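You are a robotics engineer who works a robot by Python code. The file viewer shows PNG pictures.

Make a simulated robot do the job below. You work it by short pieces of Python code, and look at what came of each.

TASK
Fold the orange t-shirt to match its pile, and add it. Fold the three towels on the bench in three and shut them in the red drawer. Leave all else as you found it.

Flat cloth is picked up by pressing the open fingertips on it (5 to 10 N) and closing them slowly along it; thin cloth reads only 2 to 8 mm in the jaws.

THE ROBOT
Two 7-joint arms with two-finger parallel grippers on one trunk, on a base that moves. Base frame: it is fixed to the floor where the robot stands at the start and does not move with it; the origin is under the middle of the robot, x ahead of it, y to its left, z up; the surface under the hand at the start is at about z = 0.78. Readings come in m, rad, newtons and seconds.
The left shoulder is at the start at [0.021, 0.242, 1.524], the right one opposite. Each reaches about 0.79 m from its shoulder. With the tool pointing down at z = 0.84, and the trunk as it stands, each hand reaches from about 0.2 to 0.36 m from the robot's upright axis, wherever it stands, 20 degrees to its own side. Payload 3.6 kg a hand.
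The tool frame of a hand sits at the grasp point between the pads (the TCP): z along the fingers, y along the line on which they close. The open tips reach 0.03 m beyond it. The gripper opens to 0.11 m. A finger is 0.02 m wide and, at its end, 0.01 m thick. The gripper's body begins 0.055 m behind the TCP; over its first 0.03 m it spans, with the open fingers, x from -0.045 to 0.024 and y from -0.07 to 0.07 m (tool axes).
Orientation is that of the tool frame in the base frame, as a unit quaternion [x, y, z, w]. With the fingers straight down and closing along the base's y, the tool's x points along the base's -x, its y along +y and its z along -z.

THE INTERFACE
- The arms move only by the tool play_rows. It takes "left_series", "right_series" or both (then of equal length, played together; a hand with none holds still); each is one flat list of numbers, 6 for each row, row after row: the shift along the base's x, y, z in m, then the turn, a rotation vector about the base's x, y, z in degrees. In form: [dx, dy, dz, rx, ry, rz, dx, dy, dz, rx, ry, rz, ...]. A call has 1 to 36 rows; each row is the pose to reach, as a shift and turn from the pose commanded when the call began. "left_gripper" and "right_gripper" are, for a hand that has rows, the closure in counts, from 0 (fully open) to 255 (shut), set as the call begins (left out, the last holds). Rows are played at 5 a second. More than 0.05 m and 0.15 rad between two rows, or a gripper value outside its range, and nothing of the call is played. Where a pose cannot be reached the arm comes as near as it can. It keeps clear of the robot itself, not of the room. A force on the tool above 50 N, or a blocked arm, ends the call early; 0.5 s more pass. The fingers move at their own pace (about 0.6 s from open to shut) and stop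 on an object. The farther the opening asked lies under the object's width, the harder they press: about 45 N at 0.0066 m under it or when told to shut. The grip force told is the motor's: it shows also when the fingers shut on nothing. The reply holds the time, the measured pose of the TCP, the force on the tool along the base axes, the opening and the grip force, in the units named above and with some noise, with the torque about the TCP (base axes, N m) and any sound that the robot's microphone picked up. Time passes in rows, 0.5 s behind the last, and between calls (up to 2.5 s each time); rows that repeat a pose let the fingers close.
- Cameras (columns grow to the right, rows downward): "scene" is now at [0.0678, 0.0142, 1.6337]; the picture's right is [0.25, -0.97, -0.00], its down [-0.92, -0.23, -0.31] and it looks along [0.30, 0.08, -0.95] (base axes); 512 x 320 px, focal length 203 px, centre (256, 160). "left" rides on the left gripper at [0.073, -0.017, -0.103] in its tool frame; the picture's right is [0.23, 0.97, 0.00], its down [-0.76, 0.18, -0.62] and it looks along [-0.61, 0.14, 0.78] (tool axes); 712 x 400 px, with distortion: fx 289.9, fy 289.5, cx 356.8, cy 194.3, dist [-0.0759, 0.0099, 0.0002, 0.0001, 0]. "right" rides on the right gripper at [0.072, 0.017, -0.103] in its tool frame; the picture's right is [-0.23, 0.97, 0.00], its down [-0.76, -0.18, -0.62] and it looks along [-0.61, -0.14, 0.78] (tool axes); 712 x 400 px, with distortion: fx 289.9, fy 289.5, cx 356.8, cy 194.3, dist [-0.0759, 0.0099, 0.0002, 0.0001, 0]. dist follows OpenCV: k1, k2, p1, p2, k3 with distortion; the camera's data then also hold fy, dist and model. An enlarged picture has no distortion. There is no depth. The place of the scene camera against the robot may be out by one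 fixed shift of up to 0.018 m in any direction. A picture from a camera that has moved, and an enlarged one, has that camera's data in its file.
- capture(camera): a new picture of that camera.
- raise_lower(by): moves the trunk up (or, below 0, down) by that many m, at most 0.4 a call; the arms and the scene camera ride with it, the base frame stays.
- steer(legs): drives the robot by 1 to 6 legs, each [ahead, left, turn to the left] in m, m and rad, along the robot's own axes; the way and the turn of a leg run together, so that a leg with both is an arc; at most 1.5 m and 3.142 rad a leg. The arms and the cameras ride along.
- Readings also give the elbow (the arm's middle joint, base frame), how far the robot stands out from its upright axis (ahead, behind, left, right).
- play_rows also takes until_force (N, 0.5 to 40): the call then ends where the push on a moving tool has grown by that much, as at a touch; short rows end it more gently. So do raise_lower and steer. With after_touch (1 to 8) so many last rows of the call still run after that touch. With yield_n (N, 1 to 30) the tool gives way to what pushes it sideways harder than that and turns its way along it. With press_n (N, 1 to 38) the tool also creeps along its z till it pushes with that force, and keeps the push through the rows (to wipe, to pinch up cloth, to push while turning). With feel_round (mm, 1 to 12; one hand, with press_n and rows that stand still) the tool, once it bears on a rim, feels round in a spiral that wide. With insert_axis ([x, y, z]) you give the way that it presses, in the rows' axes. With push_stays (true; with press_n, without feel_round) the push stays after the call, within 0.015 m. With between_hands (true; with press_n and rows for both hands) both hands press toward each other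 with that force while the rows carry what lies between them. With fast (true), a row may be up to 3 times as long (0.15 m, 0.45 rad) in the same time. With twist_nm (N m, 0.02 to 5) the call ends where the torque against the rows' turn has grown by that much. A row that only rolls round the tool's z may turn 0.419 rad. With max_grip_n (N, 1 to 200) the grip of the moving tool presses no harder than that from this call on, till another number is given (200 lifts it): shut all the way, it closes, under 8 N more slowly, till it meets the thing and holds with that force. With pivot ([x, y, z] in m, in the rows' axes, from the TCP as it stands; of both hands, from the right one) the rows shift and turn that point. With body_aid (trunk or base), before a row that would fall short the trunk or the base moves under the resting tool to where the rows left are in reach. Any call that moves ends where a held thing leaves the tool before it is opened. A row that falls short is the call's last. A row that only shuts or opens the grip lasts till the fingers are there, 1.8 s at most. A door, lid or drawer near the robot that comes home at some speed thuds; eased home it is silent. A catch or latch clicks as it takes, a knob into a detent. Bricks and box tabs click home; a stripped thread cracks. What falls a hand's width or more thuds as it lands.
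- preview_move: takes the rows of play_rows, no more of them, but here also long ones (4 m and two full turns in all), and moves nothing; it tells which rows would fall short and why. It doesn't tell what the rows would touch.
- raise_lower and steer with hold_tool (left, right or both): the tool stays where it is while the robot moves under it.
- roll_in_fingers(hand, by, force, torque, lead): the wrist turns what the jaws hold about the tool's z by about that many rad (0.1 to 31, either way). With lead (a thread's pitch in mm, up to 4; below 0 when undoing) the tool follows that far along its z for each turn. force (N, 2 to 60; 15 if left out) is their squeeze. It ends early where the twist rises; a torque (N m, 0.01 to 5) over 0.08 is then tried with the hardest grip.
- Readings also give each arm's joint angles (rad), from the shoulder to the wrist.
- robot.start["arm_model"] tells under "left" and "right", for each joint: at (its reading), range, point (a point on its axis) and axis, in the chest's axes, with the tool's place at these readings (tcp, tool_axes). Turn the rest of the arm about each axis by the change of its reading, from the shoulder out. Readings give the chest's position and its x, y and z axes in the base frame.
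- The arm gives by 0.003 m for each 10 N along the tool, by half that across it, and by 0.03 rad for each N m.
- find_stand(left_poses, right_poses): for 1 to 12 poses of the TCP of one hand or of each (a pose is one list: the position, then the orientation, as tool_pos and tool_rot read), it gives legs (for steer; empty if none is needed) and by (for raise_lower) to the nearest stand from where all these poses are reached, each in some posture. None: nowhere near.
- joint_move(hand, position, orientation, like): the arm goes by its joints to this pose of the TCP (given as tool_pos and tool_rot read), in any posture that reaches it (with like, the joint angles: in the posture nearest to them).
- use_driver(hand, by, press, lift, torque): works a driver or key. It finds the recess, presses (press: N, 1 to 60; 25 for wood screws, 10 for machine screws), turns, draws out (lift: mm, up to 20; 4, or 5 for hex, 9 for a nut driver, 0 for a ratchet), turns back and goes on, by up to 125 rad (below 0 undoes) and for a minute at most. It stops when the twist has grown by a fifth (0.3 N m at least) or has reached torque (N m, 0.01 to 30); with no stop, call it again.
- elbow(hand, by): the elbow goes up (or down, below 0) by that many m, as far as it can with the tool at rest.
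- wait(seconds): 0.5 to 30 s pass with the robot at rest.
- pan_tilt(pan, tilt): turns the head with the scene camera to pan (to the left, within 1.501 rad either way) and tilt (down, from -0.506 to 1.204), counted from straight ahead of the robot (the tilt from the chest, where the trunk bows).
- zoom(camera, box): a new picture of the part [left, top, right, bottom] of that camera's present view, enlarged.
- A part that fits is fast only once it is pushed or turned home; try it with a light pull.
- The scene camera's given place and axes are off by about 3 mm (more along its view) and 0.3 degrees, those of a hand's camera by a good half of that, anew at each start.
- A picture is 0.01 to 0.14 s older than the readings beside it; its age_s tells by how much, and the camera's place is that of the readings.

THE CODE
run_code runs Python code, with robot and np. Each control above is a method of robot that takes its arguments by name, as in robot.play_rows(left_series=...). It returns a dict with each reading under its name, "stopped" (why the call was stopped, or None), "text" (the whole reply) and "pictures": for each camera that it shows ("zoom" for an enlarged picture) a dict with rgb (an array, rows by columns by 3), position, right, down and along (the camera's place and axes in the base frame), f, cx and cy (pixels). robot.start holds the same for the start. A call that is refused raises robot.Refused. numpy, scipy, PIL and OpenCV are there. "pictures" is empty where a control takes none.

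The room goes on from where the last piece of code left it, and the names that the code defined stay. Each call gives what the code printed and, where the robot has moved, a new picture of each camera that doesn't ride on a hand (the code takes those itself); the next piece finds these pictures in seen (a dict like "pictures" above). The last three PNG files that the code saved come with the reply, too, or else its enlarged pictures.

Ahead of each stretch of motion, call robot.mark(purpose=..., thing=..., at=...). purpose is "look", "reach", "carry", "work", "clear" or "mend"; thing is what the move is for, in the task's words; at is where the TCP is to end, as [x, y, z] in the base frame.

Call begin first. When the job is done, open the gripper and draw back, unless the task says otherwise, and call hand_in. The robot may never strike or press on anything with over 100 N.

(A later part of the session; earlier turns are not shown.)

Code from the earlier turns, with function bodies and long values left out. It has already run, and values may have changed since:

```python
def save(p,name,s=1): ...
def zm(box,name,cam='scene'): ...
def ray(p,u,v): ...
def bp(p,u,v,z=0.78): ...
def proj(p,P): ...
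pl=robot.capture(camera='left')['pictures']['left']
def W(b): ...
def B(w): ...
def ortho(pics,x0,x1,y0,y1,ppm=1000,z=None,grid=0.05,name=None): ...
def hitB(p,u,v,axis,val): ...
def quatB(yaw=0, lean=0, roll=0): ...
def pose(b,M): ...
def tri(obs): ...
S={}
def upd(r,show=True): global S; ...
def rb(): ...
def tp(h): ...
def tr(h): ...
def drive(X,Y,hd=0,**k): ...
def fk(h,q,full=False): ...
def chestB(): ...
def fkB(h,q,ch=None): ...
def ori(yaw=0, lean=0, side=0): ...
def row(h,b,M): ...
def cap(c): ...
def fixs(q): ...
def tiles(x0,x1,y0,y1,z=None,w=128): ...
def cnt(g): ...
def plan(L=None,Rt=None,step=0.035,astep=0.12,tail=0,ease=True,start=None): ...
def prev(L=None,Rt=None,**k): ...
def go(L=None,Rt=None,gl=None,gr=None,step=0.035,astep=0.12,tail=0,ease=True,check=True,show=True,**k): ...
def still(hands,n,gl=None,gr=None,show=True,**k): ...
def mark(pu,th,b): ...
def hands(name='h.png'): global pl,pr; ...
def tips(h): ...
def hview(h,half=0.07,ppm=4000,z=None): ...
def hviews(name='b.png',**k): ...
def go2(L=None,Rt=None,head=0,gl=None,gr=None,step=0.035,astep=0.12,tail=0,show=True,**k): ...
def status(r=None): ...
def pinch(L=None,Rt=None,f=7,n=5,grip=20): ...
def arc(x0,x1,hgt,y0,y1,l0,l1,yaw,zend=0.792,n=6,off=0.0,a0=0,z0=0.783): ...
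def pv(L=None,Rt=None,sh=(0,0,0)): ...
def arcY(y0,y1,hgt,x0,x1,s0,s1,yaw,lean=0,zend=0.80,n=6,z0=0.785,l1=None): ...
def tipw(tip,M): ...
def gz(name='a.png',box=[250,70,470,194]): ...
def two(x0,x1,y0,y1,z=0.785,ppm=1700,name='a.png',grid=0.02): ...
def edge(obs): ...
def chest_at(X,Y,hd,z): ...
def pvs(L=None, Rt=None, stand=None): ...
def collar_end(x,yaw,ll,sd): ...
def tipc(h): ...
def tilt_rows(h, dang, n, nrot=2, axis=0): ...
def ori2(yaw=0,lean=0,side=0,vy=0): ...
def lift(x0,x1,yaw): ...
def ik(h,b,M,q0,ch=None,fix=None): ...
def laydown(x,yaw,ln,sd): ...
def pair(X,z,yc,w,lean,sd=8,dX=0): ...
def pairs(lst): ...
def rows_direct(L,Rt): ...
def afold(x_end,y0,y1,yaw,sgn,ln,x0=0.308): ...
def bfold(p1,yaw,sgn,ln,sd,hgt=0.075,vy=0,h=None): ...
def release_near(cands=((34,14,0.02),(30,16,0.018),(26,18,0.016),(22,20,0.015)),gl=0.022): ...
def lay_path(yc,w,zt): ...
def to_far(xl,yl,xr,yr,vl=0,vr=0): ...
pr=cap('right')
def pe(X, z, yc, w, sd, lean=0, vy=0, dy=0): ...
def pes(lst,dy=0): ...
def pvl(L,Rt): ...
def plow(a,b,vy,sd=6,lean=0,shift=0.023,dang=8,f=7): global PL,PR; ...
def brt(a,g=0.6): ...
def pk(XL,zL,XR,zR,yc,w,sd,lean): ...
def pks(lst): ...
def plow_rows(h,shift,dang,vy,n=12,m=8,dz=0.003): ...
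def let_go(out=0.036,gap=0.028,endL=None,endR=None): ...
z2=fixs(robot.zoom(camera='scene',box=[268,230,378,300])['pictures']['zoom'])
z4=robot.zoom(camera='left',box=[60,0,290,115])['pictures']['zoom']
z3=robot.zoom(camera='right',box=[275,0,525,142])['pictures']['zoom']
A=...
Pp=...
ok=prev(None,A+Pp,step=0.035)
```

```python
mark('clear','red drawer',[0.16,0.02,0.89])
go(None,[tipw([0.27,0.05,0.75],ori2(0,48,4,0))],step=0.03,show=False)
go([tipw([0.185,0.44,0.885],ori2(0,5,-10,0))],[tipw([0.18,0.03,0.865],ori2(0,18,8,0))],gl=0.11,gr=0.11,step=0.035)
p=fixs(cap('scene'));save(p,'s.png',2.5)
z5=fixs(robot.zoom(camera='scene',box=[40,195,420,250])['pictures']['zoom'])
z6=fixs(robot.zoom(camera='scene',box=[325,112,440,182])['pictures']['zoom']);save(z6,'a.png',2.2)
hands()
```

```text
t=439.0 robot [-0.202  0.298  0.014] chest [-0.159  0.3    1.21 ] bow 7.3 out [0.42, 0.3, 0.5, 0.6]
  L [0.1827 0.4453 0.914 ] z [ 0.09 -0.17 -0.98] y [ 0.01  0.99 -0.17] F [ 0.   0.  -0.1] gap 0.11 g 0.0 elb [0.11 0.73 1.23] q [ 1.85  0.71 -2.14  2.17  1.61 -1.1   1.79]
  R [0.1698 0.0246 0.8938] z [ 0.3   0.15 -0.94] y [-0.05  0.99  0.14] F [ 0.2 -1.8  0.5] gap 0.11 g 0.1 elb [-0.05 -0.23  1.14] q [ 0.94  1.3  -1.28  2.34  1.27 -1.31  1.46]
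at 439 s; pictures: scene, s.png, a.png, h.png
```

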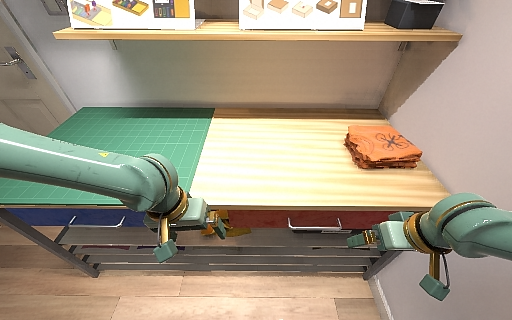

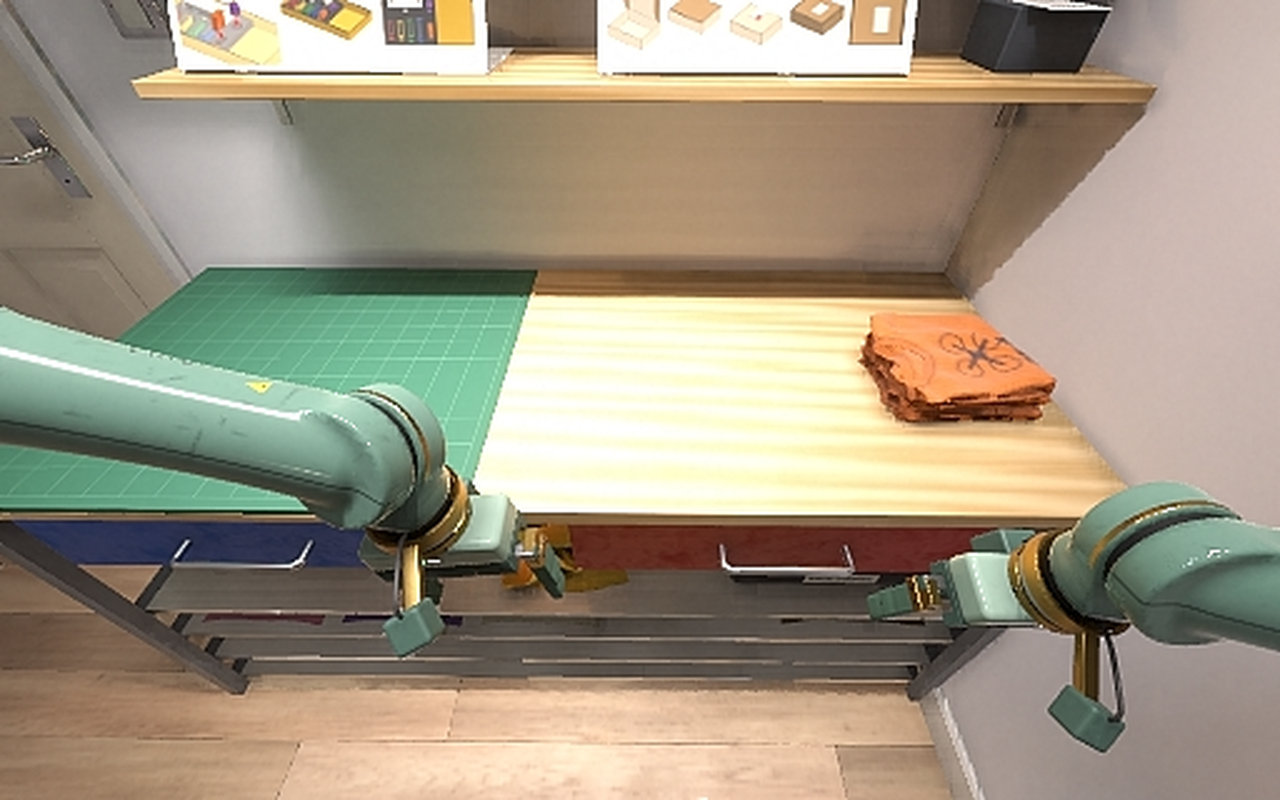

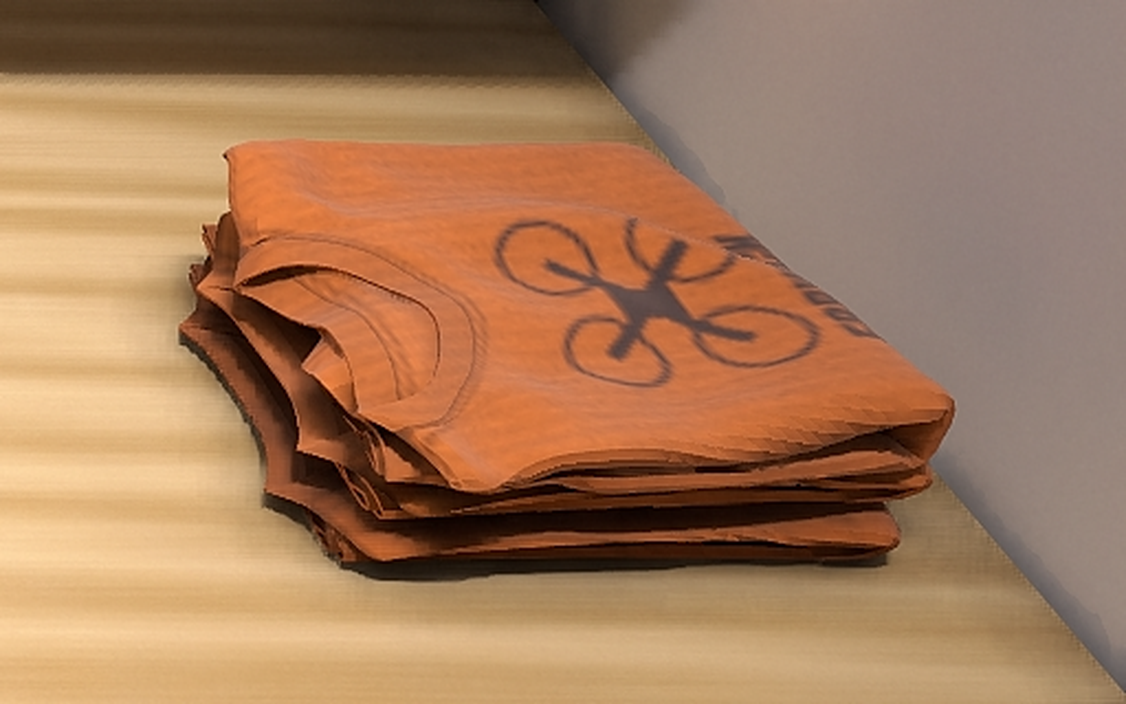

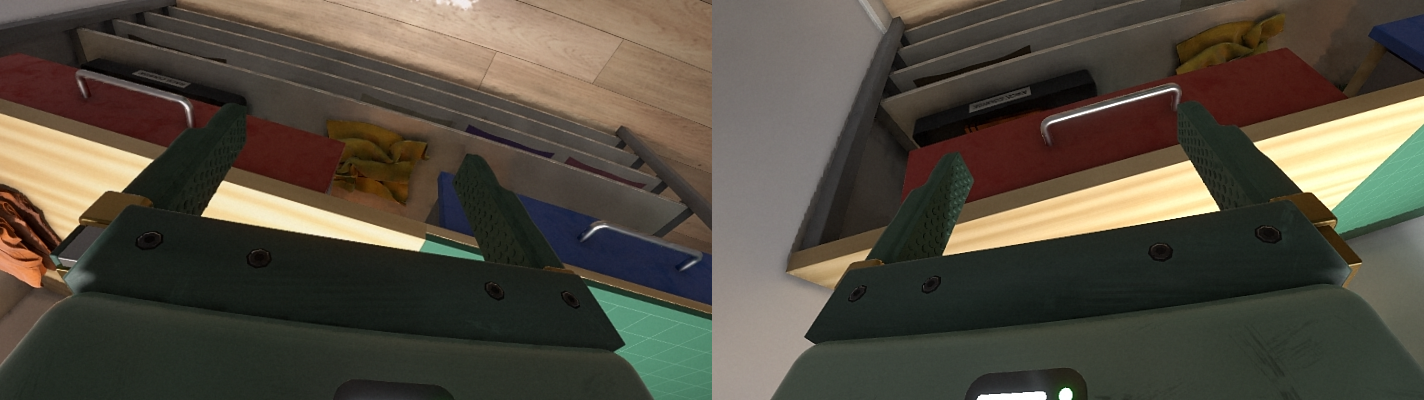

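```python
print('red bar (scene)',hitB(p,785/2.5,572/2.5,2,0.685),'blue bar',hitB(p,238/2.5,566/2.5,2,0.685))
print('red bar (right cam)',hitB(pr,400,103,2,0.685),'(left cam)',hitB(pl,135,86,2,0.685))
```

```text
red bar (scene) [0.31442138 0.10389105 0.685     ] blue bar [0.3151573  0.88868203 0.685     ]
red bar (right cam) [0.31131886 0.09959345 0.685     ] (left cam) [0.32011975 0.10396688 0.685     ]
at 439 s; pictures: none, as the robot has not moved
```

Request:
hand_in()

```text
Handed in.
```

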